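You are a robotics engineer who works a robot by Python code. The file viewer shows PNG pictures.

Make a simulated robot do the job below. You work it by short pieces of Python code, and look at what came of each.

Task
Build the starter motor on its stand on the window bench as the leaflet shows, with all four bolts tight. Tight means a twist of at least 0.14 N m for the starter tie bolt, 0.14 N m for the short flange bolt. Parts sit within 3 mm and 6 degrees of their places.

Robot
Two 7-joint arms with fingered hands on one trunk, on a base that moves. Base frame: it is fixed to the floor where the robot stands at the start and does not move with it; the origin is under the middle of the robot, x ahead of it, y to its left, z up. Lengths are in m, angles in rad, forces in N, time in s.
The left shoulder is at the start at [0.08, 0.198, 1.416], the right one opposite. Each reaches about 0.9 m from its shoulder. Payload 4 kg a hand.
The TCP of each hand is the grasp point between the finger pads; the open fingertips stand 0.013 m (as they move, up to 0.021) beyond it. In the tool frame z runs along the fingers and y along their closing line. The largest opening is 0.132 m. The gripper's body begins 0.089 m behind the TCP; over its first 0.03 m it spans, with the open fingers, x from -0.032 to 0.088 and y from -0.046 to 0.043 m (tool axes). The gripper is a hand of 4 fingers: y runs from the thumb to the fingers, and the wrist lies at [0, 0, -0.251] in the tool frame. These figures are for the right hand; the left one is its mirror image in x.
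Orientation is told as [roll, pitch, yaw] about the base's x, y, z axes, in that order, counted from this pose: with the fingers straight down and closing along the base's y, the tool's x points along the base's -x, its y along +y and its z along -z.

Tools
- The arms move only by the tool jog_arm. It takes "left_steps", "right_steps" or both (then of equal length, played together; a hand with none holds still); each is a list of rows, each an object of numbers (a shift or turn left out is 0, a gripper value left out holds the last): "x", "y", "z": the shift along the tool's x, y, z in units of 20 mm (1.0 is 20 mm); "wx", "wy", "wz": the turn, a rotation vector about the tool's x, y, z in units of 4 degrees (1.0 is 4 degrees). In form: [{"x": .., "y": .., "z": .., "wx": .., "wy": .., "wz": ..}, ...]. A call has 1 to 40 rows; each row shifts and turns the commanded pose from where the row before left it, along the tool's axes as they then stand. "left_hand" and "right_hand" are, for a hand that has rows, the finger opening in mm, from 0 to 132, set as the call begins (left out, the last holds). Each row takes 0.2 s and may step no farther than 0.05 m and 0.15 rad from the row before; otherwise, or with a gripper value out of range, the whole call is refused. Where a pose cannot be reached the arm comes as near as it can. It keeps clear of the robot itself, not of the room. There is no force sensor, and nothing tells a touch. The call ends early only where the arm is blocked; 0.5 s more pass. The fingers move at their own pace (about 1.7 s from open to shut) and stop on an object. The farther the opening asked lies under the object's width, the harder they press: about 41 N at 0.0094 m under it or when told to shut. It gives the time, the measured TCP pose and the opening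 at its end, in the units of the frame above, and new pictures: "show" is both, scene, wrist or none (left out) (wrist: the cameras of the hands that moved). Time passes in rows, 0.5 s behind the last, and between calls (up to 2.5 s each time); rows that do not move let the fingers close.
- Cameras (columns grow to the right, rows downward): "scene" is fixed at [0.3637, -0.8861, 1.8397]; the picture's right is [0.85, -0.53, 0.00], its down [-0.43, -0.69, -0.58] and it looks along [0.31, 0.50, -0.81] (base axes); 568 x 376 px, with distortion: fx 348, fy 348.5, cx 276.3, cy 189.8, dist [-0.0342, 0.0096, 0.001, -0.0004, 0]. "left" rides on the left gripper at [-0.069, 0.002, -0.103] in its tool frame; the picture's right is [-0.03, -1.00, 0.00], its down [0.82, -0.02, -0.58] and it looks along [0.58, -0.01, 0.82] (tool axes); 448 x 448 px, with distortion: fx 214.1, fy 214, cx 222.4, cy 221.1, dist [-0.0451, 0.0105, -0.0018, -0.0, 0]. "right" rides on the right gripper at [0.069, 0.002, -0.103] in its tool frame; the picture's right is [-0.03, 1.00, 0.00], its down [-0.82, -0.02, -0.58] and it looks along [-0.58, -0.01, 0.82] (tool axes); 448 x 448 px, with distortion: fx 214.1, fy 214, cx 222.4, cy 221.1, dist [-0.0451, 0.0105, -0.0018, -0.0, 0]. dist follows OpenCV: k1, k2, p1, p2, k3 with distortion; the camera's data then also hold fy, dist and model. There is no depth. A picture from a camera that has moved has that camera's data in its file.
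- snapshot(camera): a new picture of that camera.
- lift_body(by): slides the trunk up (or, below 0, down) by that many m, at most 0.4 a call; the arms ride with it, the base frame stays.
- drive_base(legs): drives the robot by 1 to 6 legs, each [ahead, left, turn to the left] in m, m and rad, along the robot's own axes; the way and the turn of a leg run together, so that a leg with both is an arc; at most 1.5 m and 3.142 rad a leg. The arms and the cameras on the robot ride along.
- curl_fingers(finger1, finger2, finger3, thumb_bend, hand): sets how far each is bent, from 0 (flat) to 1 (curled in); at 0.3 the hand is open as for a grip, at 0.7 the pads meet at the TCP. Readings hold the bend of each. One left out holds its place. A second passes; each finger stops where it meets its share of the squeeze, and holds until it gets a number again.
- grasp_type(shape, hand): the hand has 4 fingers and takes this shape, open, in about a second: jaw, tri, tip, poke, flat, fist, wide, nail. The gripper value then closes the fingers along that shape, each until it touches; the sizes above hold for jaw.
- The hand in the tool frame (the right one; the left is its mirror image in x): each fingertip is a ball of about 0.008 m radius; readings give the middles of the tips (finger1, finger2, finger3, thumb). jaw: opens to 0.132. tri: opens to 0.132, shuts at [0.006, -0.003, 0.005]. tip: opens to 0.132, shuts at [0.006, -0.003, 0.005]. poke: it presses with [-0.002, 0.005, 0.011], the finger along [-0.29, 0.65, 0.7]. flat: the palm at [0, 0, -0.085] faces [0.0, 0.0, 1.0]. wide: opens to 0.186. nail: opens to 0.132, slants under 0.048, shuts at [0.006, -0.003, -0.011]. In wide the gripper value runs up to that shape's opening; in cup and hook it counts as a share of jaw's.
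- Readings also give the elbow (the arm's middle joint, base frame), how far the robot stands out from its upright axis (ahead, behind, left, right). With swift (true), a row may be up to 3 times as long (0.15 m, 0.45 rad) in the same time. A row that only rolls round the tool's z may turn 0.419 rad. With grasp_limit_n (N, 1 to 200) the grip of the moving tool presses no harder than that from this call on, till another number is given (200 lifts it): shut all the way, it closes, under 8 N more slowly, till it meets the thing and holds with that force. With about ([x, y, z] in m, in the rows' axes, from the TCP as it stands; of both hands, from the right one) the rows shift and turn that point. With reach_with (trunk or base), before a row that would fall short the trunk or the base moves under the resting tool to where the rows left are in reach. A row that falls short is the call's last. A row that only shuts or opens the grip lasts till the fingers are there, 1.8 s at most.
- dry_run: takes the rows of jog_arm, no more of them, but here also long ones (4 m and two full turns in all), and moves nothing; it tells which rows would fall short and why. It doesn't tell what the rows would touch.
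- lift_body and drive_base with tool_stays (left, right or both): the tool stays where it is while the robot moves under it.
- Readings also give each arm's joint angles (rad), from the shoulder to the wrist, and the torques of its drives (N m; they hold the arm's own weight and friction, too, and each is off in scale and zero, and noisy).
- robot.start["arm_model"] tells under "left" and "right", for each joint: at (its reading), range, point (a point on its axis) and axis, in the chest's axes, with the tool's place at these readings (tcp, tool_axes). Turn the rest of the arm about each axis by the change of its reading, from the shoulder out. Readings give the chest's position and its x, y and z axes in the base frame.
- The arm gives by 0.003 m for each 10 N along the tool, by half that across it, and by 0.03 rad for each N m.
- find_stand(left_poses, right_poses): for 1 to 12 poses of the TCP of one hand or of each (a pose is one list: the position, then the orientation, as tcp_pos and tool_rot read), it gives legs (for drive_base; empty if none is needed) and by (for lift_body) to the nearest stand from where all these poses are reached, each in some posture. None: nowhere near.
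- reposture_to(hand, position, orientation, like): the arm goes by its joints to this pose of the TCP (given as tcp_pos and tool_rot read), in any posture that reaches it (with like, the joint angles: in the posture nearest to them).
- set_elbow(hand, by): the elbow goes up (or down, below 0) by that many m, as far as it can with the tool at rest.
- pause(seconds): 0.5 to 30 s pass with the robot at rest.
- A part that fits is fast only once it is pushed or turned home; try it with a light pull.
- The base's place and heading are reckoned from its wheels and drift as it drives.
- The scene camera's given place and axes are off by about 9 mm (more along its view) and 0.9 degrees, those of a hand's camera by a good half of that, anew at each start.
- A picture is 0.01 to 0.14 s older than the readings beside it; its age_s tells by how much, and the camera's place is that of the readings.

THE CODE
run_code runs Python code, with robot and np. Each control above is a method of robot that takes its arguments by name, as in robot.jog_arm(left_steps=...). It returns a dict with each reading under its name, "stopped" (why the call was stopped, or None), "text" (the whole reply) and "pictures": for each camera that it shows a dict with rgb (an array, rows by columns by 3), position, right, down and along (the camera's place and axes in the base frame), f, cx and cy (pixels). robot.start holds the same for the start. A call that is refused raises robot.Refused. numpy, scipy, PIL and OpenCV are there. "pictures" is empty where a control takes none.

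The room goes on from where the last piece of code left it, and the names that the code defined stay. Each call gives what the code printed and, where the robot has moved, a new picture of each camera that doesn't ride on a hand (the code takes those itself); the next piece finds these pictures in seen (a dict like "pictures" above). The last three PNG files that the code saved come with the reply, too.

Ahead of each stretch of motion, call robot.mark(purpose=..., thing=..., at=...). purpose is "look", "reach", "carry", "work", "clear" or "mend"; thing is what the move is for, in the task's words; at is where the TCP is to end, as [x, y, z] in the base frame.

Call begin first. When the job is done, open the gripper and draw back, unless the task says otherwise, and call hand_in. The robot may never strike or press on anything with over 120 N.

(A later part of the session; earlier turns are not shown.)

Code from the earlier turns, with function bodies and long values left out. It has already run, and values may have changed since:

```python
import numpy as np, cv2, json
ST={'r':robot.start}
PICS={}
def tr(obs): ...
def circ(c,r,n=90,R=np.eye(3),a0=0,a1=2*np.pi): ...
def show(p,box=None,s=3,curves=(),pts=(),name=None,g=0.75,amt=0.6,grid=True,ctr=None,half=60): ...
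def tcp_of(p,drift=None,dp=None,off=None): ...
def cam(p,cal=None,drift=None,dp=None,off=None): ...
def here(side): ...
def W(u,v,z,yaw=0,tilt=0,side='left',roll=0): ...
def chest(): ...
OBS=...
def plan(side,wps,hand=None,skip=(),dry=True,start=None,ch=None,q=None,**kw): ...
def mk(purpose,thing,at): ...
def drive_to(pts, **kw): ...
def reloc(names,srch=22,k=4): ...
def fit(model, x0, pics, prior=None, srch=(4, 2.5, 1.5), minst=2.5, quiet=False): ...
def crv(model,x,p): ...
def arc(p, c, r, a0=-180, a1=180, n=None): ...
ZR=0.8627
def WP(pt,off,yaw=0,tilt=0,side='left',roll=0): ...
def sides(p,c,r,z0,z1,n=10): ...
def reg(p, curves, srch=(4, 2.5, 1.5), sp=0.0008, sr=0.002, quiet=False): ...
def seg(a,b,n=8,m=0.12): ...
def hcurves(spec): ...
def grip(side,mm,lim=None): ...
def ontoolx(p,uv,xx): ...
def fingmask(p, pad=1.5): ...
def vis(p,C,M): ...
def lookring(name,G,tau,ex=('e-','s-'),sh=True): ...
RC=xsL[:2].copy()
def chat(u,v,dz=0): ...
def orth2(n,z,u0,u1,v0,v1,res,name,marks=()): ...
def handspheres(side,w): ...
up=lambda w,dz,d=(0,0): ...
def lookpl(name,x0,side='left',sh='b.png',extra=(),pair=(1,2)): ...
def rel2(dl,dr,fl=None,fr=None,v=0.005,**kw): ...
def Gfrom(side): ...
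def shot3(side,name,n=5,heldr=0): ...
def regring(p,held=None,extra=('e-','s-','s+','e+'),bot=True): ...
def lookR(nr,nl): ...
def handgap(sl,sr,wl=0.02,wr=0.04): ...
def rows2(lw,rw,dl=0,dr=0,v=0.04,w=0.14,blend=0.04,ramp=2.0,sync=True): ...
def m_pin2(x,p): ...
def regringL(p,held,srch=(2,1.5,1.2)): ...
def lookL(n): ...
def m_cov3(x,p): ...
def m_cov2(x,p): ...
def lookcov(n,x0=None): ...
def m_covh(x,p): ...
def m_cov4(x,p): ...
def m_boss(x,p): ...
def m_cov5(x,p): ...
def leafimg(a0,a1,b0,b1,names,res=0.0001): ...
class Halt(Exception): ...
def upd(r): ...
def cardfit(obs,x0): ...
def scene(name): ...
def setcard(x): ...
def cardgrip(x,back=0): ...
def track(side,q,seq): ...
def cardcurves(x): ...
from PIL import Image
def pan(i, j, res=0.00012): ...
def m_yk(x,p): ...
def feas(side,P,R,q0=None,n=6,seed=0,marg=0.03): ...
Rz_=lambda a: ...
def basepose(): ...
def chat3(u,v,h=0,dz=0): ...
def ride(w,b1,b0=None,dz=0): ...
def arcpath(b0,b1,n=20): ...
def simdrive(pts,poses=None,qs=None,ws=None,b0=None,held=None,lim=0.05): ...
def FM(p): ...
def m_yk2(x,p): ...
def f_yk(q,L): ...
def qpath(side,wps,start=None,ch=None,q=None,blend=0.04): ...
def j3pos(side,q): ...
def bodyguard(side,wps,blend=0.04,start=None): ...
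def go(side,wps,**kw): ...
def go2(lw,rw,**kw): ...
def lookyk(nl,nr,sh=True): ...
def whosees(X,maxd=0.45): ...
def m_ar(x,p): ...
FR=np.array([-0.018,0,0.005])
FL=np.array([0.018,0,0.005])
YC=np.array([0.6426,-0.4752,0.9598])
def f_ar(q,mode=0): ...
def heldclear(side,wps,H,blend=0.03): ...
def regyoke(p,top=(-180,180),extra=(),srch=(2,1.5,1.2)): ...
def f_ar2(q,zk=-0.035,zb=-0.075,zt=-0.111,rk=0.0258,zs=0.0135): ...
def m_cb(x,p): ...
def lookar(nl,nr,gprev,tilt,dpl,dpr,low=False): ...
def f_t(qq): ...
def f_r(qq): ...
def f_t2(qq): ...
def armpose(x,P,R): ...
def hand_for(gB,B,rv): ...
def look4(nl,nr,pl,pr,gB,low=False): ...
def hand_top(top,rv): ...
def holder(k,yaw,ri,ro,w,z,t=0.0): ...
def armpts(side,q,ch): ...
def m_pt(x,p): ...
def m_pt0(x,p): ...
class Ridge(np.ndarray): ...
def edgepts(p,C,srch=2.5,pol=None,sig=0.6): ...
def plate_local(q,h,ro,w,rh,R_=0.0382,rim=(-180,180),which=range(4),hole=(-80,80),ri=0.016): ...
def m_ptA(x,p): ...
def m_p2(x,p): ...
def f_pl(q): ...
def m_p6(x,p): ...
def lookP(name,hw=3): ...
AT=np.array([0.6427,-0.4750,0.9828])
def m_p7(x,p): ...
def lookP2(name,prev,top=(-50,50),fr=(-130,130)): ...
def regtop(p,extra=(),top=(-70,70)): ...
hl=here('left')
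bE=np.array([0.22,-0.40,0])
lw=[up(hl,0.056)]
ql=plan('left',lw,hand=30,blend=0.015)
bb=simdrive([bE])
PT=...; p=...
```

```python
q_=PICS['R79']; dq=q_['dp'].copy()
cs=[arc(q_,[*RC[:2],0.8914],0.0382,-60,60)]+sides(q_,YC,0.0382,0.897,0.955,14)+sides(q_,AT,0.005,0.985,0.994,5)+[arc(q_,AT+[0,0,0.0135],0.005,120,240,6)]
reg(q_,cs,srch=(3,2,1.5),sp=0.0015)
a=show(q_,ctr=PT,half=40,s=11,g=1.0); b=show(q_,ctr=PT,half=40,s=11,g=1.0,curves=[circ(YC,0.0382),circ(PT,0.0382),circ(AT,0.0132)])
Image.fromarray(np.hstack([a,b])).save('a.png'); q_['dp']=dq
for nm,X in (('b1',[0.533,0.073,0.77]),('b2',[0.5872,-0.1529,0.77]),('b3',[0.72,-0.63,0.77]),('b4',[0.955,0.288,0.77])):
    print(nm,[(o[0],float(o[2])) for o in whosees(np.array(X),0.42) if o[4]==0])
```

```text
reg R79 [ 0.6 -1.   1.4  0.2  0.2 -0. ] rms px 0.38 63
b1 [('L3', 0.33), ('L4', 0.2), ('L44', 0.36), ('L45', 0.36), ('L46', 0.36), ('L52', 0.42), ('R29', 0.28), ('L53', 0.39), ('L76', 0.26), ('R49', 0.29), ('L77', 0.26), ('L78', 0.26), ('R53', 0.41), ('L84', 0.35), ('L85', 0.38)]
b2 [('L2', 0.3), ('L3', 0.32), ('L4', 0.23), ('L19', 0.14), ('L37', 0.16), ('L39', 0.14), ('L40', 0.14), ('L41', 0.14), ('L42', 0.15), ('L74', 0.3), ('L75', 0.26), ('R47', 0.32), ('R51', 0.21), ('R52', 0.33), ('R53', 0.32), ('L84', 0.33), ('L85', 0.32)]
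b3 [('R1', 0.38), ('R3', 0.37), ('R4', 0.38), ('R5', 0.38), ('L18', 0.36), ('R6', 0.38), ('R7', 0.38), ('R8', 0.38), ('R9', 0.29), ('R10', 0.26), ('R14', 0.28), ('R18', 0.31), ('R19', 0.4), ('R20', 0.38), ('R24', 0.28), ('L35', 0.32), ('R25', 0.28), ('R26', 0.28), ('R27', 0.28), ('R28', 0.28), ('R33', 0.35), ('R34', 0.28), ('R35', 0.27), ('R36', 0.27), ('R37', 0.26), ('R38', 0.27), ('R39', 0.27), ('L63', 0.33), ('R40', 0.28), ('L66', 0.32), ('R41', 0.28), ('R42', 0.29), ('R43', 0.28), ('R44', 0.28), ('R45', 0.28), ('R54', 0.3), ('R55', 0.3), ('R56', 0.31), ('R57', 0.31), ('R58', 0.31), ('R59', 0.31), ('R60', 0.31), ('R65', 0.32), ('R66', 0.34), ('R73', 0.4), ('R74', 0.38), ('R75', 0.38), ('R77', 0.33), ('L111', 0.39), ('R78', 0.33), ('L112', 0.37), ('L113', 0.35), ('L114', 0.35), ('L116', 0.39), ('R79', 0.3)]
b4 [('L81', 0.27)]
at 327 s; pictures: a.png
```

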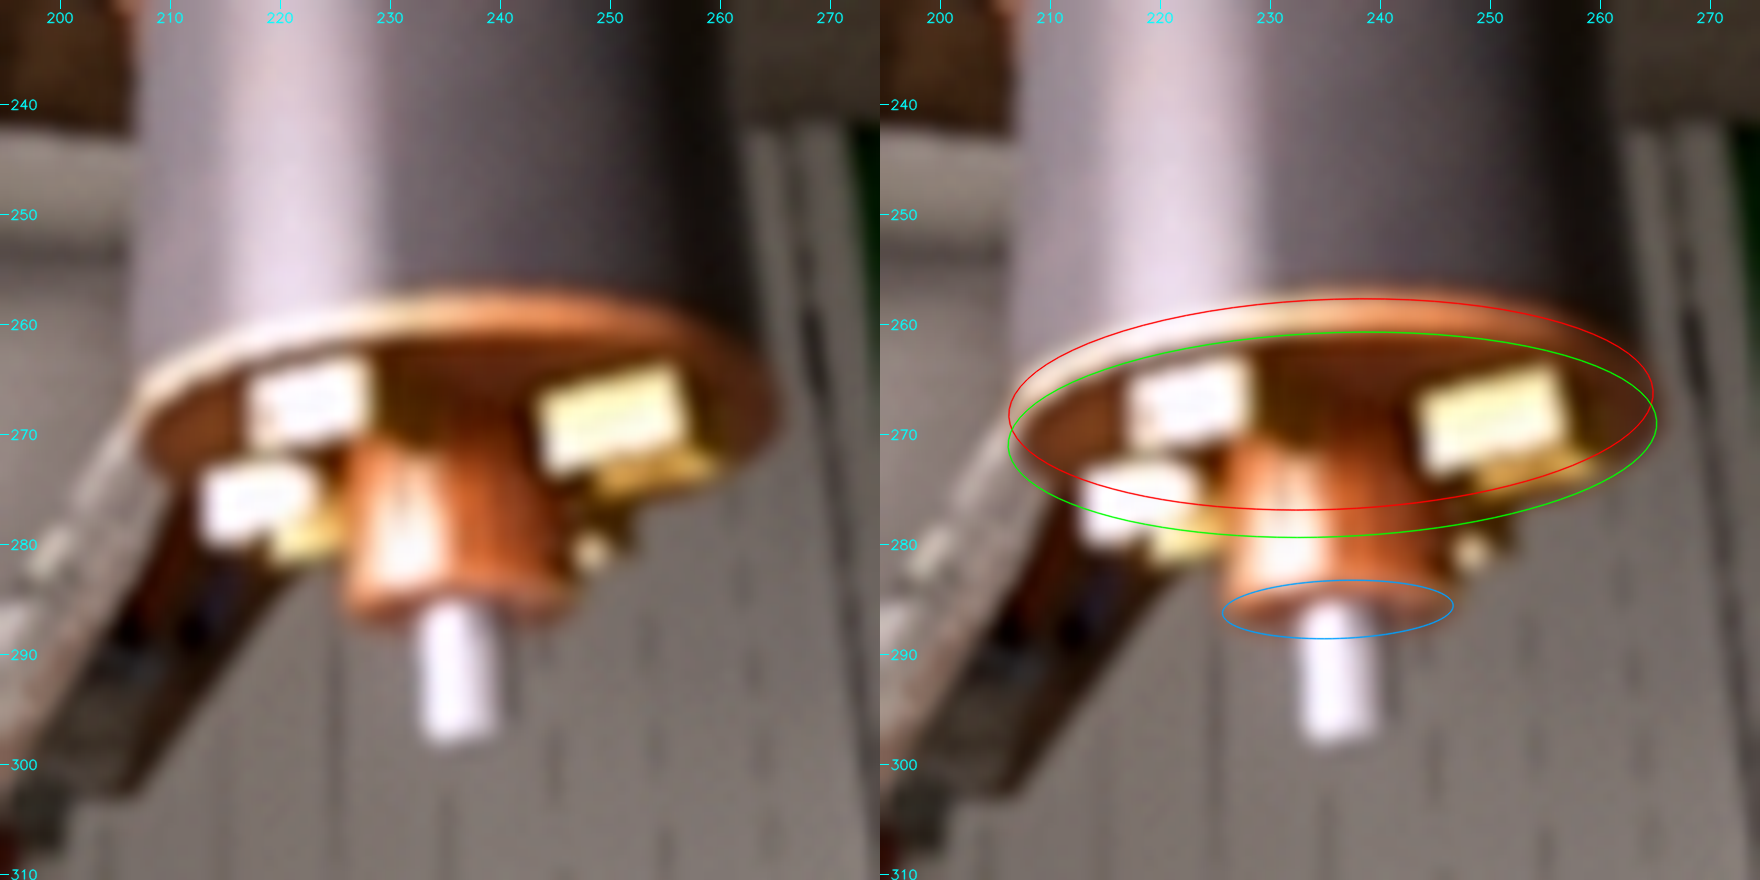

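```python
PT=np.array([YC[0],YC[1],0.9638])
BD=np.array([0.0132,0.0088,0.018])
def box_edges(o,dim,sil=False):
    # local box, origin bottom centre; o camera in local frame
    L,Wd,H=dim; V=np.array([[sx*L/2,sy*Wd/2,z] for z in (0,H) for sx,sy in ((-1,-1),(1,-1),(1,1),(-1,1))])
    F={'b':o[2]<0,'t':o[2]>H,0:o[1]<-Wd/2,1:o[0]>L/2,2:o[1]>Wd/2,3:o[0]<-L/2}; E=[]
    for i in range(4):
        j=(i+1)%4
        for a,b,f,g,tag in ((i,j,'b',i,'bot'),(i+4,j+4,'t',i,'top'),(i,i+4,i,(i-1)%4,'vert')):
            if (F[f]!=F[g]) or (F[f] and F[g] and not sil and tag=='top'): E.append(seg(V[a],V[b],6,0.18))
    return E
def m_br(x,p,z=0.76,dim=None):
    Z=Rz_(x[2]); c=np.array([x[0],x[1],z]); return [e@Z.T+c for e in box_edges(Z.T@(cam(p)[0]-c),BD if dim is None else dim)]
ims=[show(PICS[n],ctr=X,half=16,s=14,grid=False) for n,X in (('R79',[0.72,-0.63,0.77]),('R60',[0.72,-0.63,0.77]),('L114',[0.72,-0.63,0.77]),('R14',[0.72,-0.63,0.77]))]
ims2=[show(PICS[n],ctr=X,half=16,s=14,grid=False) for n,X in (('L4',[0.533,0.073,0.77]),('L78',[0.533,0.073,0.77]),('L85',[0.533,0.073,0.77]),('L85',[0.5872,-0.1529,0.77]))]
Image.fromarray(np.vstack([np.hstack(ims),np.hstack(ims2)])).save('a.png')
orth2('R79',0.778,0.69,0.75,-0.66,-0.60,0.0001,'b.png'); orth2('L4',0.778,0.50,0.56,0.04,0.10,0.0001,'c.png')
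```

```text
at 327 s; pictures: a.png, b.png, c.png
```

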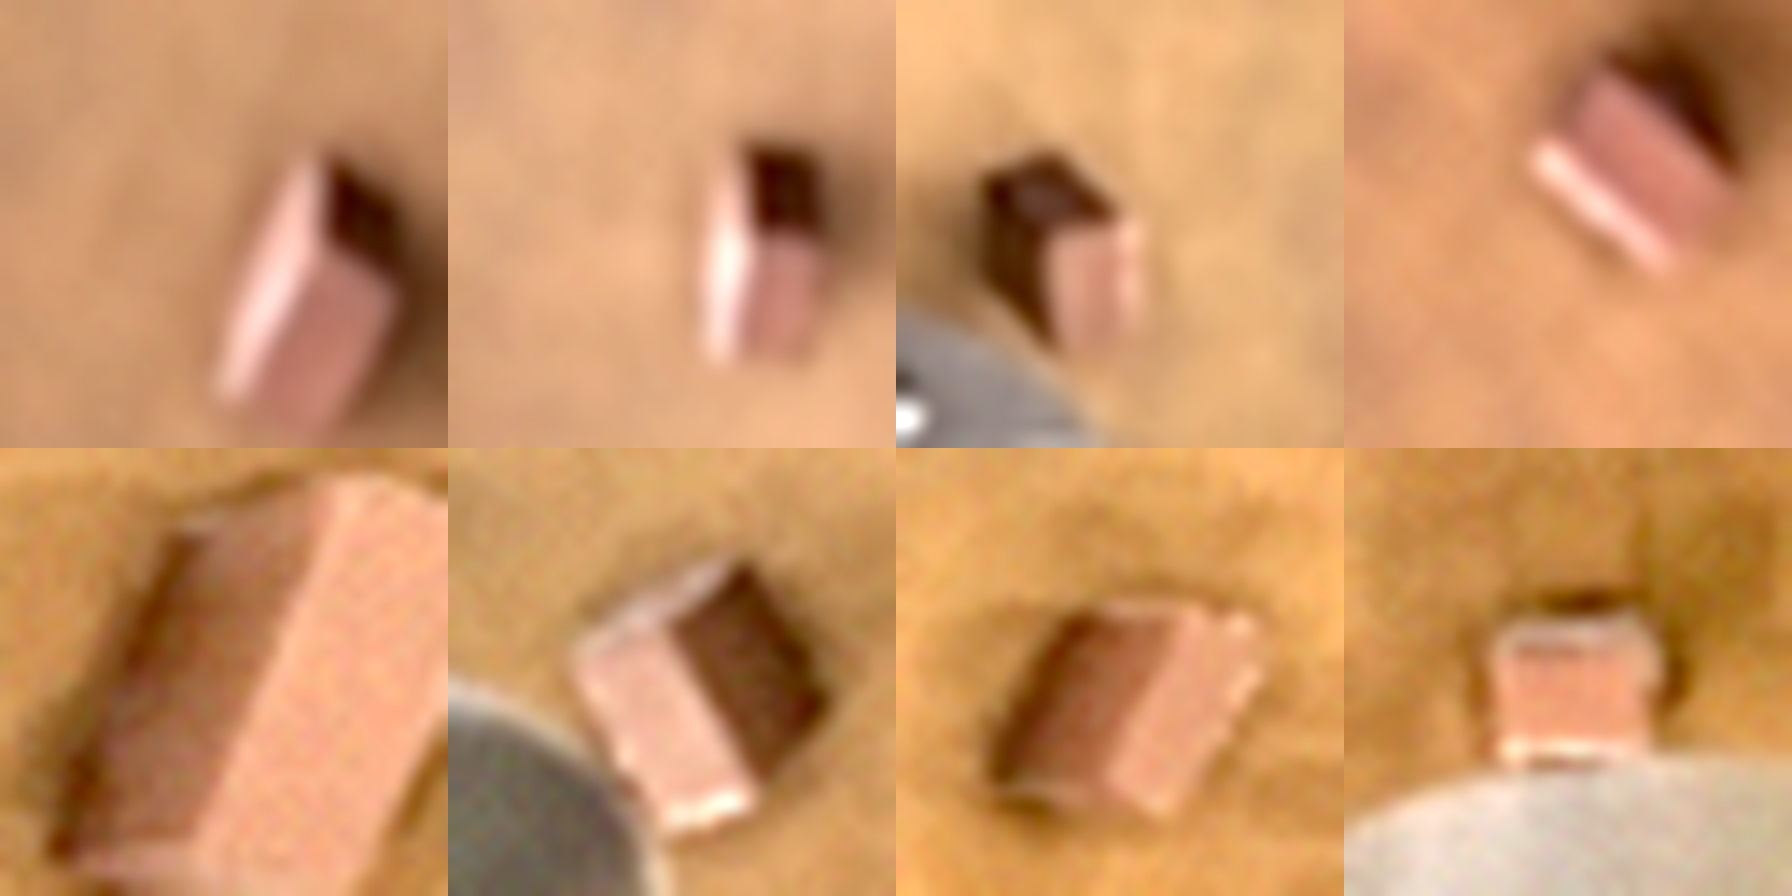

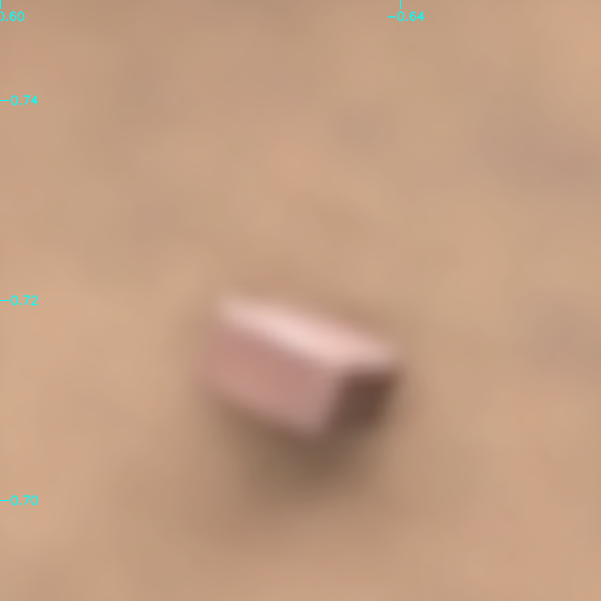

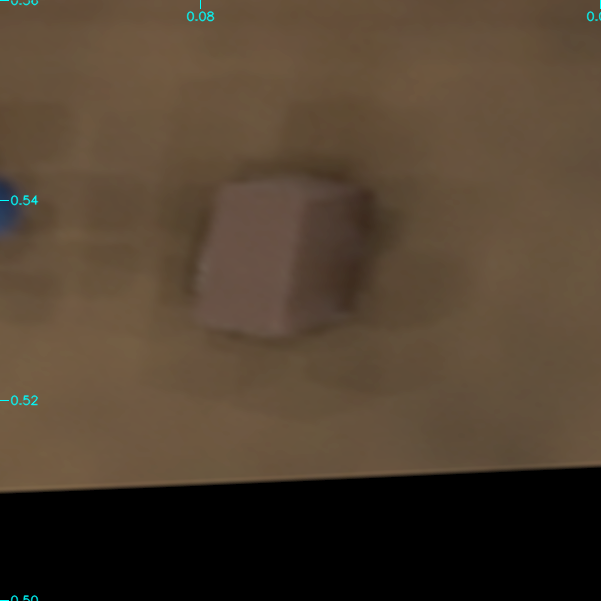

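```python
xb3=fit(m_br,[0.7125,-0.6275,np.radians(66)],[PICS[n] for n in ('R79','R60','R14','L114','R45')],prior=[0.003,0.003,0.2],srch=(2,1.5,1.2))
xb1=fit(m_br,[0.534,0.075,np.radians(-9)],[PICS[n] for n in ('L4','L78','L85')],prior=[0.003,0.003,0.2],srch=(2,1.5,1.2))
xb2=fit(m_br,[0.5872,-0.1529,np.radians(94.5)],[PICS[n] for n in ('L84','L75','L42','L19')],prior=[0.003,0.003,0.2],srch=(2,1.5,1.2))
print(np.degrees([xb1[2],xb2[2],xb3[2]]))
L_=[(n,xb3) for n in ('R79','R60','R14','L114')]+[(n,xb1) for n in ('L4','L78')]+[(n,xb2) for n in ('L84','L42')]
ims=[show(PICS[n],ctr=[*x[:2],0.77],half=20,s=11,grid=False,curves=m_br(x,PICS[n])) for n,x in L_]
Image.fromarray(np.vstack([np.hstack(ims[:4]),np.hstack(ims[4:])])).save('a.png')
print(ST['r']['left_joint angles'],ST['r']['right_joint angles'])
```

```text
fit [ 713.4 -626.8 1136.8] +- [ 0.1   0.12 26.26] rms px 0.39 n 233
fit [ 534.4   73.2 -200. ] +- [ 0.13  0.17 42.2 ] rms px 0.33 n 121
fit [ 587.5 -153.3 1695.5] +- [ 0.08  0.07 20.5 ] rms px 0.35 n 148
[-11.4584  97.1475  65.1337]
[-0.923, -0.595, 1.164, 1.421, 2.068, 2.632, -0.92] [0.309, -0.185, 1.26, 0.611, 2.601, 2.409, -1.367]
at 327 s; pictures: a.png
```

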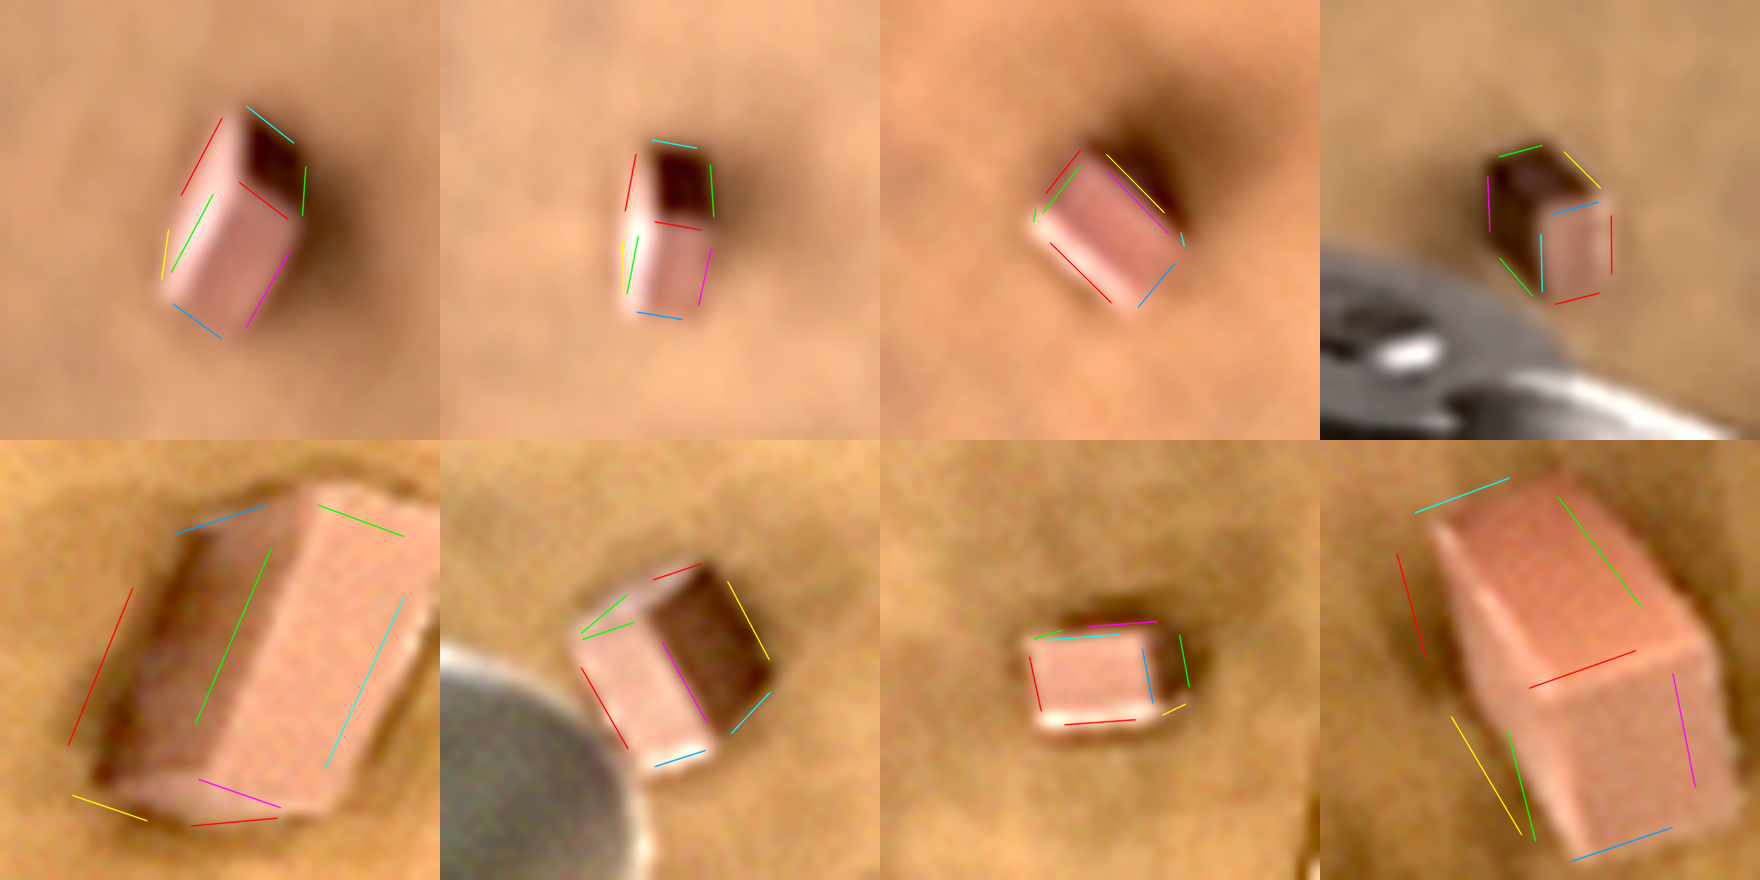

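```python
OBS['motor']=('cyl',YC[0],YC[1],0.039,0.972)
ZG=0.773
t1=WP([xb1[0],xb1[1],ZG],FL,yaw=np.degrees(xb1[2]),side='left')
t3=WP([xb3[0],xb3[1],ZG],FR,yaw=np.degrees(xb3[2]),side='right')
lw=[W(0.56,-0.33,0.95,yaw=-85),W(0.565,-0.13,0.88,yaw=-35),up(t1,0.05,(0.004,-0.02)),up(t1,0.024)]
rw=[up(t3,0.10,(0,-0.01)),up(t3,0.024)]
ql=plan('left',lw,hand=24); print(min(j3pos('left',q)[0] for q in qpath('left',lw)))
qr=plan('right',rw,hand=24); print(min(j3pos('right',q)[0] for q in qpath('right',rw)))
plan('left',[t1],hand=24,start=lw[-1],q=ql,skip=('bench',)); plan('right',[t3],hand=24,start=rw[-1],q=qr,skip=('bench',))
def holder_pose(ang,side,z):
    a=np.radians(ang); return WP([PT[0]+0.0218*np.cos(a),PT[1]+0.0218*np.sin(a),z],FL if side=='left' else FR,yaw=(ang+180+180)%360-180,side=side)
h3=holder_pose(315,'right',PT[2]+0.013+0.014); h1=holder_pose(135,'left',PT[2]+0.013+0.014)
plan('right',[up(t3,0.12),up(h3,0.012,(0.03,-0.05)),h3],hand=24,start=t3,q=qr,skip=('bench',))
plan('left',[up(t1,0.08),W(0.57,-0.15,0.93,yaw=-25),up(h1,0.012,(-0.03,0.05)),h1],hand=24,start=t1,q=ql,skip=('bench',))
```

```text
left 20 rows; every row is in reach | close: {} of 61 | ik 0.0002 [ 0.91 -0.12  0.37  1.25  2.58  1.81 -0.1 ]
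-0.012181987066768277
right 10 rows; every row is in reach | close: {('hand', 'boss'): (0.017, 18), ('hand', 'cap'): (0.012, 18), ('hand', 'bench'): (0.029, 18)} of 19 | ik 0.0003 [ 0.11 -0.05  0.69  0.73  2.65  1.63 -0.16]
0.03995071872398633
left 3 rows;  | close: {} of 3 | ik 0.0001 [ 0.91 -0.08  0.31  1.19  2.62  1.71 -0.06]
right 3 rows;  | close: {('hand', 'boss'): (0.017, 2), ('hand', 'cap'): (0.002, 2)} of 3 | ik 0.0001 [ 0.11  0.01  0.6   0.68  2.69  1.54 -0.12]
right 15 rows;  | close: {('hand', 'boss'): (0.017, 4), ('hand', 'cap'): (0.006, 0), ('hand', 'motor'): (0.011, 32), ('hand', 'comm'): (0.008, 32)} of 33 | ik 0.0002 [-0.25 -0.48  1.43  0.84  2.33  2.25 -1.34]
left 18 rows;  | close: {('hand', 'comm'): (0.01, 62), ('hand', 'motor'): (0.027, 62)} of 63 | ik 0.0002 [-0.65 -0.13  0.77  1.36  2.02  2.67  0.32]
at 327 s; pictures: scene
```

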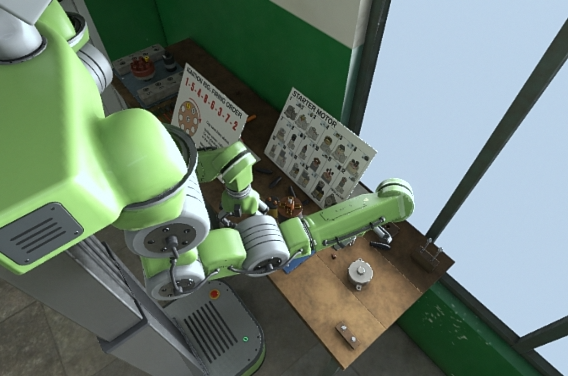

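```python
CP=np.array([0.745,-0.73,0.79])
print([(o[0],float(o[2]),o[3]) for o in whosees(CP,0.36) if o[4]==0])
ims=[show(PICS[n],ctr=CP,half=65,s=4.5) for n in ('R60','R14','R10')]
ims2=[show(PICS[n],ctr=CP,half=32,s=9.14) for n in ('L105','L95','L91')]
a=np.hstack(ims); b=np.hstack(ims2); w_=min(a.shape[1],b.shape[1]); Image.fromarray(np.vstack([a[:,:w_],b[:,:w_]])).save('a.png')
```

```text
[('R3', 0.34, [0.59, -0.79, 1.08]), ('R4', 0.34, [0.59, -0.78, 1.09]), ('R5', 0.34, [0.59, -0.78, 1.09]), ('R6', 0.34, [0.59, -0.78, 1.09]), ('R7', 0.34, [0.59, -0.78, 1.09]), ('R8', 0.34, [0.59, -0.78, 1.09]), ('R9', 0.25, [0.54, -0.79, 0.92]), ('R10', 0.23, [0.54, -0.79, 0.88]), ('R14', 0.28, [0.68, -0.64, 1.05]), ('R24', 0.27, [0.64, -0.68, 1.03]), ('R25', 0.27, [0.64, -0.68, 1.03]), ('R26', 0.27, [0.64, -0.68, 1.03]), ('R27', 0.27, [0.64, -0.68, 1.03]), ('R28', 0.27, [0.64, -0.68, 1.03]), ('R40', 0.28, [0.6, -0.68, 1.02]), ('R41', 0.28, [0.6, -0.68, 1.02]), ('R42', 0.28, [0.6, -0.68, 1.02]), ('R43', 0.28, [0.6, -0.68, 1.02]), ('R44', 0.28, [0.6, -0.68, 1.02]), ('R45', 0.28, [0.6, -0.68, 1.02]), ('R54', 0.25, [0.68, -0.79, 1.02]), ('R55', 0.25, [0.68, -0.79, 1.02]), ('R56', 0.25, [0.68, -0.79, 1.02]), ('R57', 0.25, [0.68, -0.79, 1.02]), ('R58', 0.25, [0.68, -0.79, 1.02]), ('R59', 0.25, [0.68, -0.79, 1.02]), ('R60', 0.25, [0.68, -0.79, 1.02]), ('R65', 0.32, [0.77, -0.62, 1.09]), ('R66', 0.34, [0.63, -0.62, 1.09])]
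at 327 s; pictures: a.png
```

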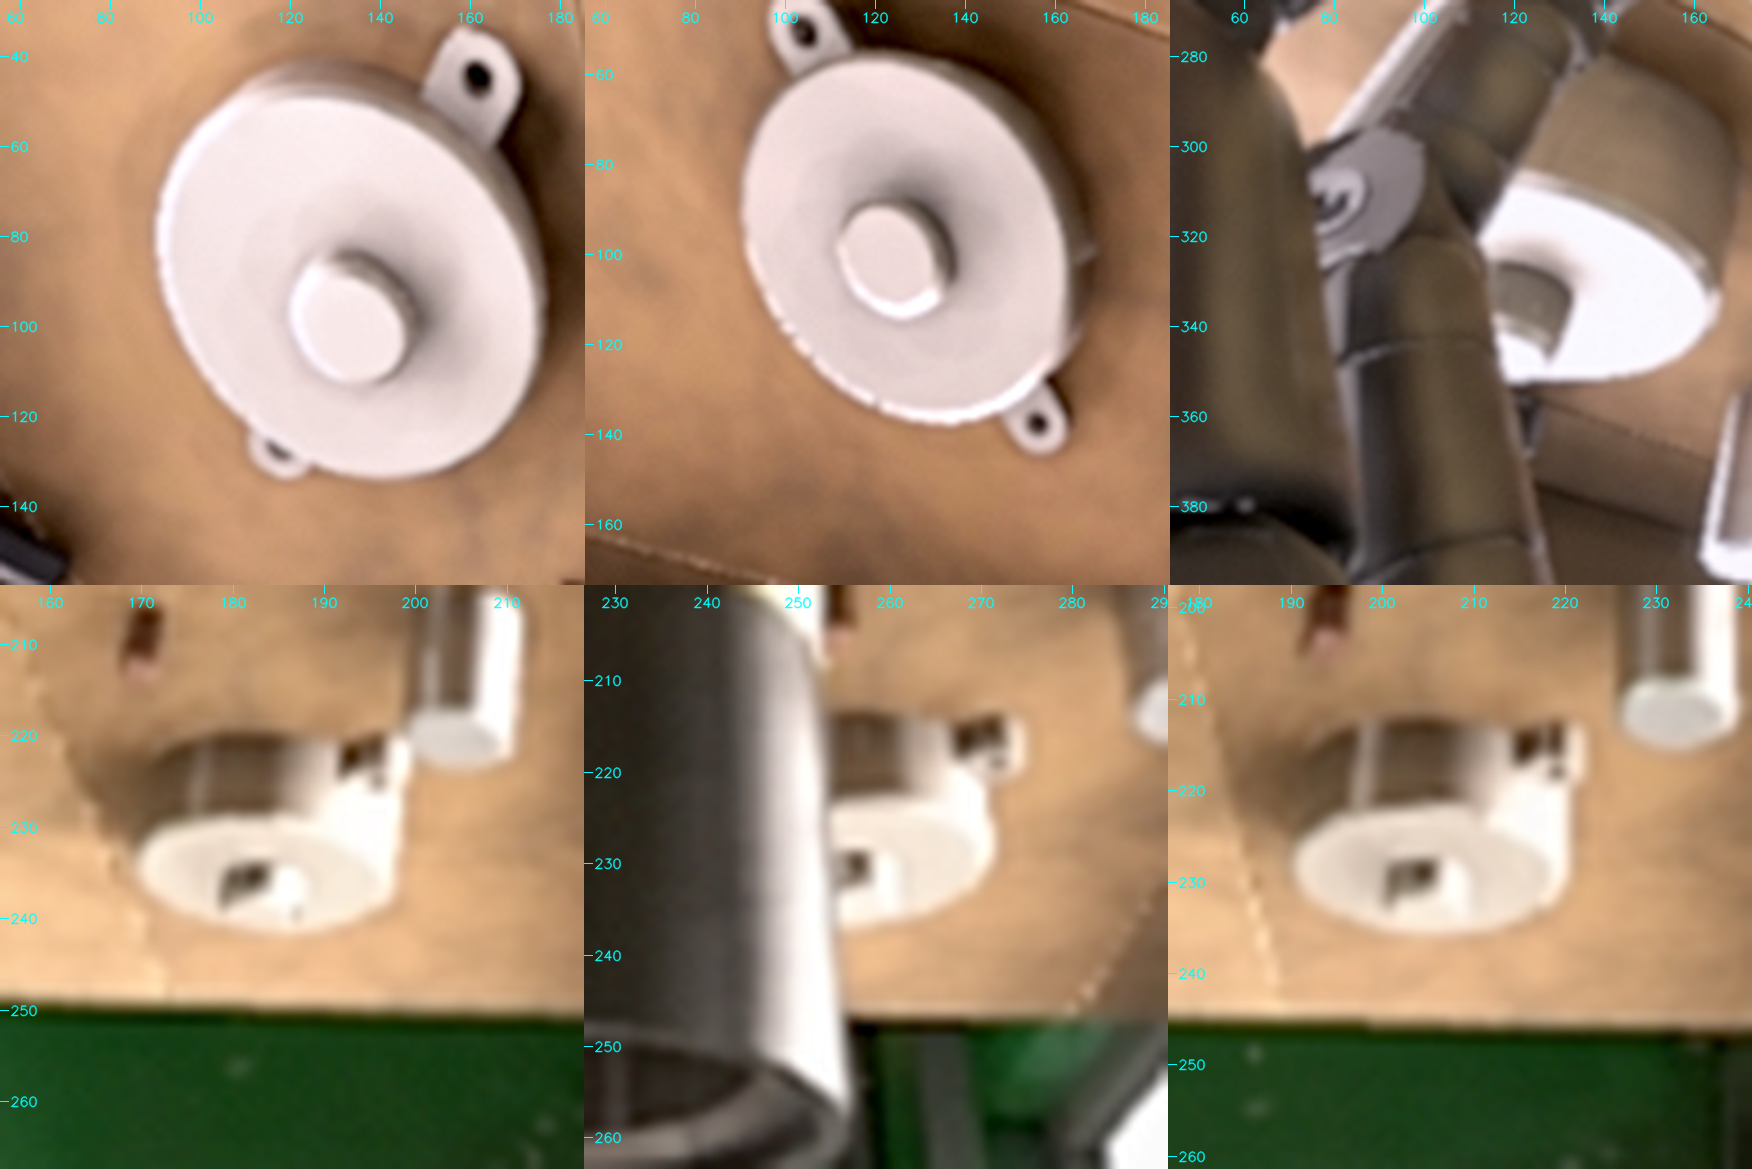

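```python
print(tr([(PICS['R60'],(133,99.5)),(PICS['R14'],(123.5,102)),(PICS['L91'],(205.5,233.5))]))
e1=tr([(PICS['R60'],(161.7,44.8)),(PICS['R14'],(156.3,137.7))]); print(e1)
e2=tr([(PICS['R60'],(118.3,127.5)),(PICS['R14'],(104.5,51.3)),(PICS['L91'],(219,218.3))]); print(e2)
def f_cap(q,H,Hb,rb,He,ro=0.0382):
    # origin: bottom centre; ears along x
    C=[arc(q,[0,0,H],ro,-180,180,60),arc(q,[0,0,H+Hb],rb,-180,180,24)]
    return C+[circ([s*0.048,0,He],0.0032,14) for s in (-1,1)]
def m_cap(x,p):
    Z=Rz_(x[2]); c=np.array([x[0],x[1],0.76]); q={'_o':Z.T@(cam(p)[0]-c),'side':p['side']}
    C=[k@Z.T+c for k in f_cap(q,*x[3:])]
    return [vis(p,k,FM(p)) for k in (C if p['name'] in ('R14','R24') else C[:3] if p['name']=='R60' else C[:2])]
c=(e1[0]+e2[0])/2; d=e2[0]-e1[0]
xC=fit(m_cap,[c[0],c[1],np.arctan2(d[1],d[0]),0.031,0.011,0.0105,0.010],[PICS[n] for n in ('R60','R14','R24','L91','L105')],prior=[0.003,0.003,0.05,0.004,0.003,0.002,0.003],srch=(3,2,1.5))
ims=[show(PICS[n],ctr=CP,half=65,s=4.5,curves=crv(m_cap,xC,PICS[n])) for n in ('R60','R14')]+[show(PICS['L91'],ctr=CP,half=32,s=9.15,curves=crv(m_cap,xC,PICS['L91']))[:585]]
Image.fromarray(np.hstack([i[:580] for i in ims])).save('a.png')
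```

```text
(array([ 0.7353, -0.7253,  0.8001]), [[np.float64(-0.6), np.float64(0.6)], [np.float64(-0.7), np.float64(-0.1)], [np.float64(-0.3), np.float64(-0.2)]])
(array([ 0.7413, -0.7248,  0.7321]), [[np.float64(-26.2), np.float64(35.2)], [np.float64(-14.0), np.float64(-36.6)]])
(array([ 0.7423, -0.718 ,  0.7877]), [[np.float64(12.1), np.float64(-22.9)], [np.float64(28.9), np.float64(58.3)], [np.float64(-10.9), np.float64(9.5)]])
fit [ 735.6 -723.8 1466.4   29.5   12.5   11.3   13.8] +- [0.12 0.12 8.9  0.23 0.39 0.14 1.39] rms px 0.45 n 368
at 327 s; pictures: a.png
```

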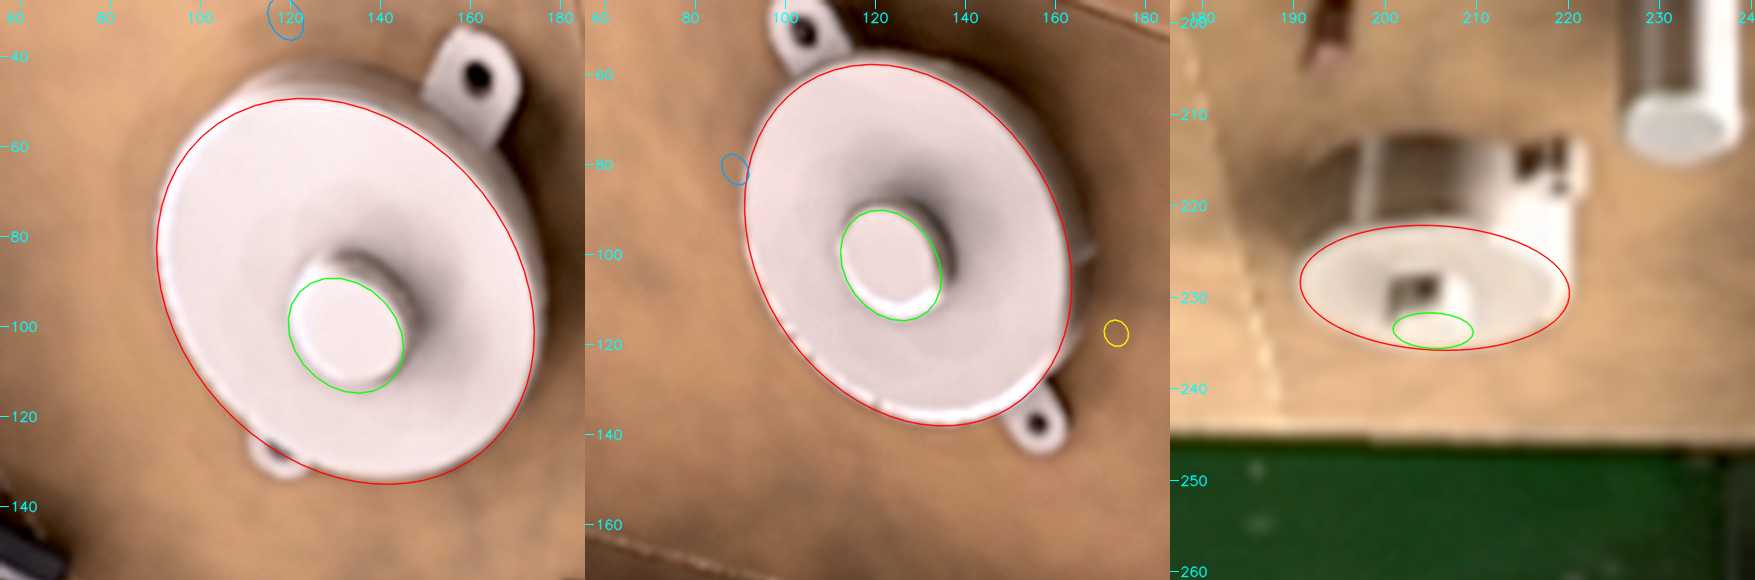

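```python
e1=tr([(PICS['R60'],(161.7,44.8)),(PICS['R14'],(104.5,51.3))]); print(e1)
e2=tr([(PICS['R60'],(118.3,127.5)),(PICS['R14'],(156.3,137.7)),(PICS['L91'],(219,218.3))]); print(e2)
d=e2[0]-e1[0]
xC=fit(m_cap,[0.7356,-0.7238,np.arctan2(d[1],d[0]),0.0295,0.0115,0.011,0.012],[PICS[n] for n in ('R60','R14','R24','L91','L105')],prior=[0.003,0.003,0.05,0.004,0.003,0.002,0.003],srch=(3,2,1.5))
print(np.degrees(xC[2]))
OBS['cap']=('cyl',xC[0],xC[1],0.039,0.790); OBS['capboss']=('cyl',xC[0],xC[1],0.012,0.803)
OBS['capear1']=('cyl',*e1[0][:2],0.008,0.773); OBS['capear2']=('cyl',*e2[0][:2],0.008,0.773)
plan('right',[t3],hand=24,start=rw[-1],q=qr,skip=('bench',))
lw=[W(0.575,-0.36,0.945,yaw=-90),W(0.59,-0.20,0.90,yaw=-45),W(0.55,-0.05,0.85,yaw=-20),up(t1,0.045,(0.004,-0.015)),up(t1,0.024)]
ql=plan('left',lw,hand=24); print(min(j3pos('left',q)[0] for q in qpath('left',lw)))
```

```text
(array([ 0.6984, -0.7566,  0.7709]), [[np.float64(-0.4), np.float64(0.1)], [np.float64(0.0), np.float64(-0.4)]])
(array([ 0.7698, -0.6928,  0.7731]), [[np.float64(0.0), np.float64(0.2)], [np.float64(-0.2), np.float64(0.0)], [np.float64(-0.1), np.float64(-0.1)]])
fit [ 735.3 -725.   704.3   28.6   12.4   11.    10.3] +- [0.08 0.08 4.58 0.19 0.35 0.1  0.65] rms px 0.41 n 454
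40.356174151434125
right 3 rows;  | close: {('hand', 'boss'): (0.017, 2), ('hand', 'cap'): (0.004, 2), ('hand', 'capboss'): (0.024, 2)} of 3 | ik 0.0001 [ 0.11  0.01  0.6   0.68  2.69  1.54 -0.12]
left 21 rows; every row is in reach | close: {} of 63 | ik 0.0002 [ 0.91 -0.13  0.38  1.25  2.58  1.81 -0.1 ]
0.0006544584572683726
at 327 s; pictures: scene
```

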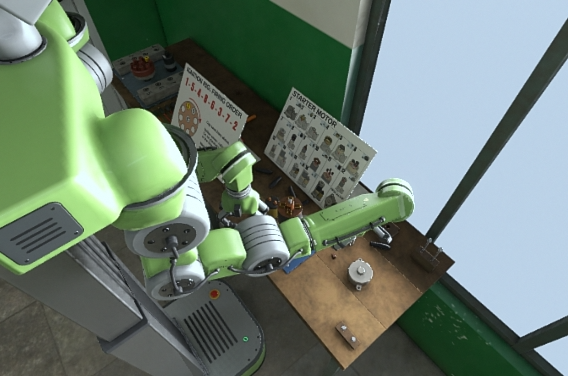

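```python
for n,uvs,xx in (('R63',[(149,253.5),(281,249)],-0.009),('R61',[(122,254),(310,250)],-0.009),('R61',[(113,199),(322,187)],0.027),('R61',[(83,309),(389,234)],0.03),('L106',[(133,244),(294,246)],0.009),('L106',[(115,174),(302,183)],-0.027),('L106',[(35,217)],-0.029),('L81',[(81,248),(344,254)],0.009)):
    print(n,PICS[n]['grip'],[np.round(ontoolx(PICS[n],uv,xx)*1000,1).tolist() for uv in uvs])
```

```text
R63 0.0593 [[-9.0, -35.2, -13.3], [-9.0, 35.1, -12.6]]
R61 0.0573 [[-9.0, -50.0, -13.2], [-9.0, 50.0, -14.1]]
R61 0.0573 [[27.0, -40.9, -18.0], [27.0, 48.2, -13.3]]
R61 0.0573 [[30.0, -23.9, -71.3], [30.0, 52.8, -50.0]]
L106 0.0347 [[9.0, 40.0, -14.1], [9.0, -39.8, -12.8]]
L106 0.0347 [[-27.0, 40.0, -13.3], [-27.0, -33.6, -16.8]]
L106 0.0347 [[-29.0, 47.1, -47.2]]
L81 0.1009 [[9.0, 63.7, -18.0], [9.0, -63.2, -18.1]]
at 327 s; pictures: none, as the robot has not moved
```

```python
def _hs0(side,w):
    m=-1 if side=='left' else 1; S=[]
    for sx in (-1,1):
        for sy in (-1,1):
            tip=np.array([sx*.018,sy*(w/2+.008),.005]); k1=np.array([sx*.018,sy*(0.0275+0.36*w),-.013-max(w-0.05,0)*0.1]); k2=np.array([sx*.018,sy*(0.041+0.2*w),-.048]); b=np.array([sx*.018,sy*.033,-.09])
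            S+=[np.r_[tip+(k1-tip)*t,.008+.0025*t] for t in (0,.33,.66,1)]+[np.r_[k1+(k2-k1)*t,.0105+.0035*t] for t in (.33,.66)]+[np.r_[k2+(b-k2)*t,.014] for t in (0,.33,.66,1)]
    S+=[np.r_[0,y,z,.037] for z in (-.12,-.15,-.18) for y in (-.012,.012)]+[np.r_[m*.072,y,-.11,.022] for y in (-.015,.015)]+[np.r_[m*.06,0,-.15,.025],np.r_[0,0,-.22,.055],np.r_[0,0,-.27,.06]]
    return np.array(S)
for tl in (0,-14,-20):
    t3=WP([xb3[0],xb3[1],ZG],FR,yaw=np.degrees(xb3[2]),tilt=tl,side='right')
    plan('right',[t3],hand=20,start=up(t3,0.03),q=qr,skip=('bench',))
TLR=-18
t3=WP([xb3[0],xb3[1],ZG],FR,yaw=np.degrees(xb3[2]),tilt=TLR,side='right')
rw=[W(0.715,-0.655,0.90,yaw=78,tilt=-2,side='right'),up(t3,0.06),up(t3,0.024)]
qr=plan('right',rw,hand=20)
lw=[W(0.585,-0.37,0.945,yaw=-90),W(0.60,-0.21,0.90,yaw=-45),W(0.555,-0.05,0.85,yaw=-20),up(t1,0.045,(0.004,-0.015)),up(t1,0.024)]
ST['r']['left_shape']='jaw'; ql=plan('left',lw,hand=60); print(min(j3pos('left',q)[0] for q in qpath('left',lw))); ST['r']['left_shape']='nail'
def holder_pose(ang,side,z,tilt=0):
    a=np.radians(ang); return WP([PT[0]+0.0218*np.cos(a),PT[1]+0.0218*np.sin(a),z],FL if side=='left' else FR,yaw=(ang+180+180)%360-180,tilt=tilt,side=side)
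h3=holder_pose(315,'right',PT[2]+0.013+0.014,TLR)
plan('right',[up(t3,0.12),up(h3,0.012,(0.04,-0.05)),h3,up(h3,-0.012)],hand=20,start=t3,q=qr,skip=('bench',))
```

```text
right 3 rows;  | close: {('hand', 'boss'): (0.018, 3), ('hand', 'cap'): (0.002, 3), ('hand', 'capboss'): (0.025, 3), ('hand', 'capear2'): (0.03, 3)} of 4 | ik 0.0001 [ 0.11  0.01  0.6   0.68  2.69  1.54 -0.12]
right 3 rows;  | close: {('hand', 'boss'): (0.01, 0), ('hand', 'cap'): (0.009, 3), ('hand', 'plunger'): (0.027, 3)} of 4 | ik 0.0001 [-0.03  0.14  0.54  0.56  2.43  1.62  0.04]
right 3 rows;  | close: {('hand', 'boss'): (0.008, 3), ('hand', 'cap'): (0.012, 3), ('hand', 'plunger'): (0.024, 3)} of 4 | ik 0.0002 [-0.08  0.24  0.48  0.48  2.34  1.65  0.11]
right 10 rows; every row is in reach | close: {('hand', 'boss'): (0.008, 17), ('hand', 'cap'): (0.022, 18), ('hand', 'bench'): (0.029, 18)} of 19 | ik 0.0002 [-0.07  0.13  0.59  0.58  2.32  1.75  0.01]
left 21 rows; every row is in reach | close: {('hand', 'motor'): (0.016, 10), ('hand', 'card'): (0.026, 37), ('hand', 'bench'): (0.029, 63)} of 64 | ik 0.0002 [ 0.91 -0.13  0.38  1.25  2.58  1.81 -0.1 ]
0.006879612288077652
right 15 rows;  | close: {('hand', 'boss'): (0.008, 0), ('hand', 'plunger'): (0.03, 0), ('hand', 'cap'): (0.015, 0), ('hand', 'motor'): (-0.001, 33), ('hand', 'comm'): (0.006, 33)} of 34 | ik 0.0002 [-0.45 -0.63  1.42  0.98  2.16  2.04 -1.06]
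at 327 s; pictures: scene
```

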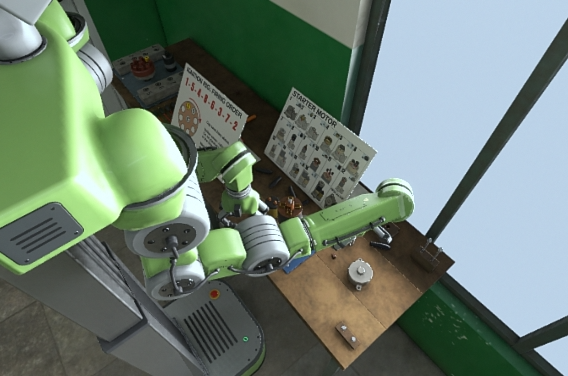

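```python
def trunkd(side,q):
    X=j3pos(side,q); return np.hypot(max(X[0]+0.07,0),max(abs(X[1])-0.13,0))
def bodyguard(side,wps,blend=0.04,start=None):
    Q=qpath(side,wps,blend=blend,start=start); X=np.array([trunkd(side,q) for q in Q]); x0=trunkd(side,np.array(ST['r'][side+'_joint angles']))
    if X.min()<min(0.08,x0-0.002): raise Halt('guard: %s upper arm would near the trunk: %.3f'%(side,X.min()))
def guard(side,wps,**kw): return round(min(trunkd(side,q) for q in qpath(side,wps,**kw)),3)
TLR=-14
t3=WP([xb3[0],xb3[1],ZG],FR,yaw=np.degrees(xb3[2]),tilt=TLR,side='right')
rw=[W(0.715,-0.655,0.90,yaw=78,tilt=-2,side='right'),up(t3,0.06),up(t3,0.024)]
lw=[W(0.56,-0.36,0.97,yaw=-95),W(0.60,-0.21,0.90,yaw=-45),W(0.555,-0.05,0.85,yaw=-20),up(t1,0.045,(0.004,-0.015)),up(t1,0.024)]
print(guard('left',lw),guard('right',rw))
ST['r']['left_shape']='jaw'; plan('left',lw[:2],hand=110); ST['r']['left_shape']='nail'
mk('reach','brush',t1[0])
upd(robot.grasp_type(shape='jaw',hand='left'))
go2(lw,rw,lh=22,rh=20,grasp_limit_n=10,w=0.15,v=0.042)
```

```text
0.094 0.127
left 14 rows; every row is in reach | close: {('hand', 'motor'): (0.022, 8)} of 31 | ik 0.0002 [-0.02 -0.43  0.61  1.6   2.34  2.24  0.  ]
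left 20 rows; at [0.5154 0.0764 0.8045] err mm [-1.4 -0.4  2.5] deg [ 0.17  0.18 -0.21] grip 0.0216 q [0.922, -0.14, 0.368, 1.29, 2.56, 1.838, -0.131] t 333.1
right 20 rows; at [ 0.7067 -0.6412  0.8067] err mm [0.1 0.3 0.5] deg [0.06 0.05 0.19] grip 0.0209 q [-0.037, 0.056, 0.618, 0.679, 2.377, 1.766, -0.049] t 333.1
at 333 s; pictures: scene
```

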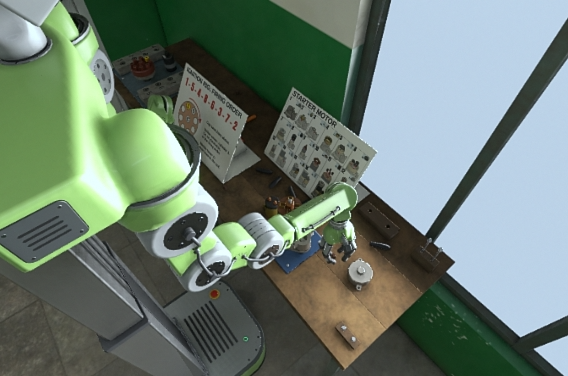

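```python
p=shot3('left','L118'); q_=shot3('right','R80')
def m_brv(x,p): return [vis(p,e,FM(p)) for e in m_br(x,p)]
def lookb(p,x0,F,sh=True):
    x=fit(m_brv,x0,[p],prior=[0.003,0.003,0.15],srch=(4,2.5,1.5,1.2)); P,R=tcp_of(p)
    g=R.T@(np.array([x[0],x[1],ZG])-P)-F; print(p['name'],'pinch point off (tool mm)',(g*1000).round(2),'yaw',round(np.degrees(x[2]),1))
    return x,show(p,ctr=[x[0],x[1],0.77],half=40,s=10,curves=crv(m_brv,x,p))
y1,a=lookb(p,xb1,FL); y3,b=lookb(q_,xb3,FR)
Image.fromarray(np.hstack([a,b])).save('a.png')
```

```text
fit [ 535.5   73.2 -252.1] +- [ 0.19  0.24 44.1 ] rms px 0.28 n 37
L118 pinch point off (tool mm) [ 2.44 -0.8  26.39] yaw -14.4
fit [ 713.  -626.9 1133.2] +- [ 0.12  0.14 25.92] rms px 0.28 n 47
R80 pinch point off (tool mm) [-5.33  0.19 23.95] yaw 64.9
at 333 s; pictures: a.png
```

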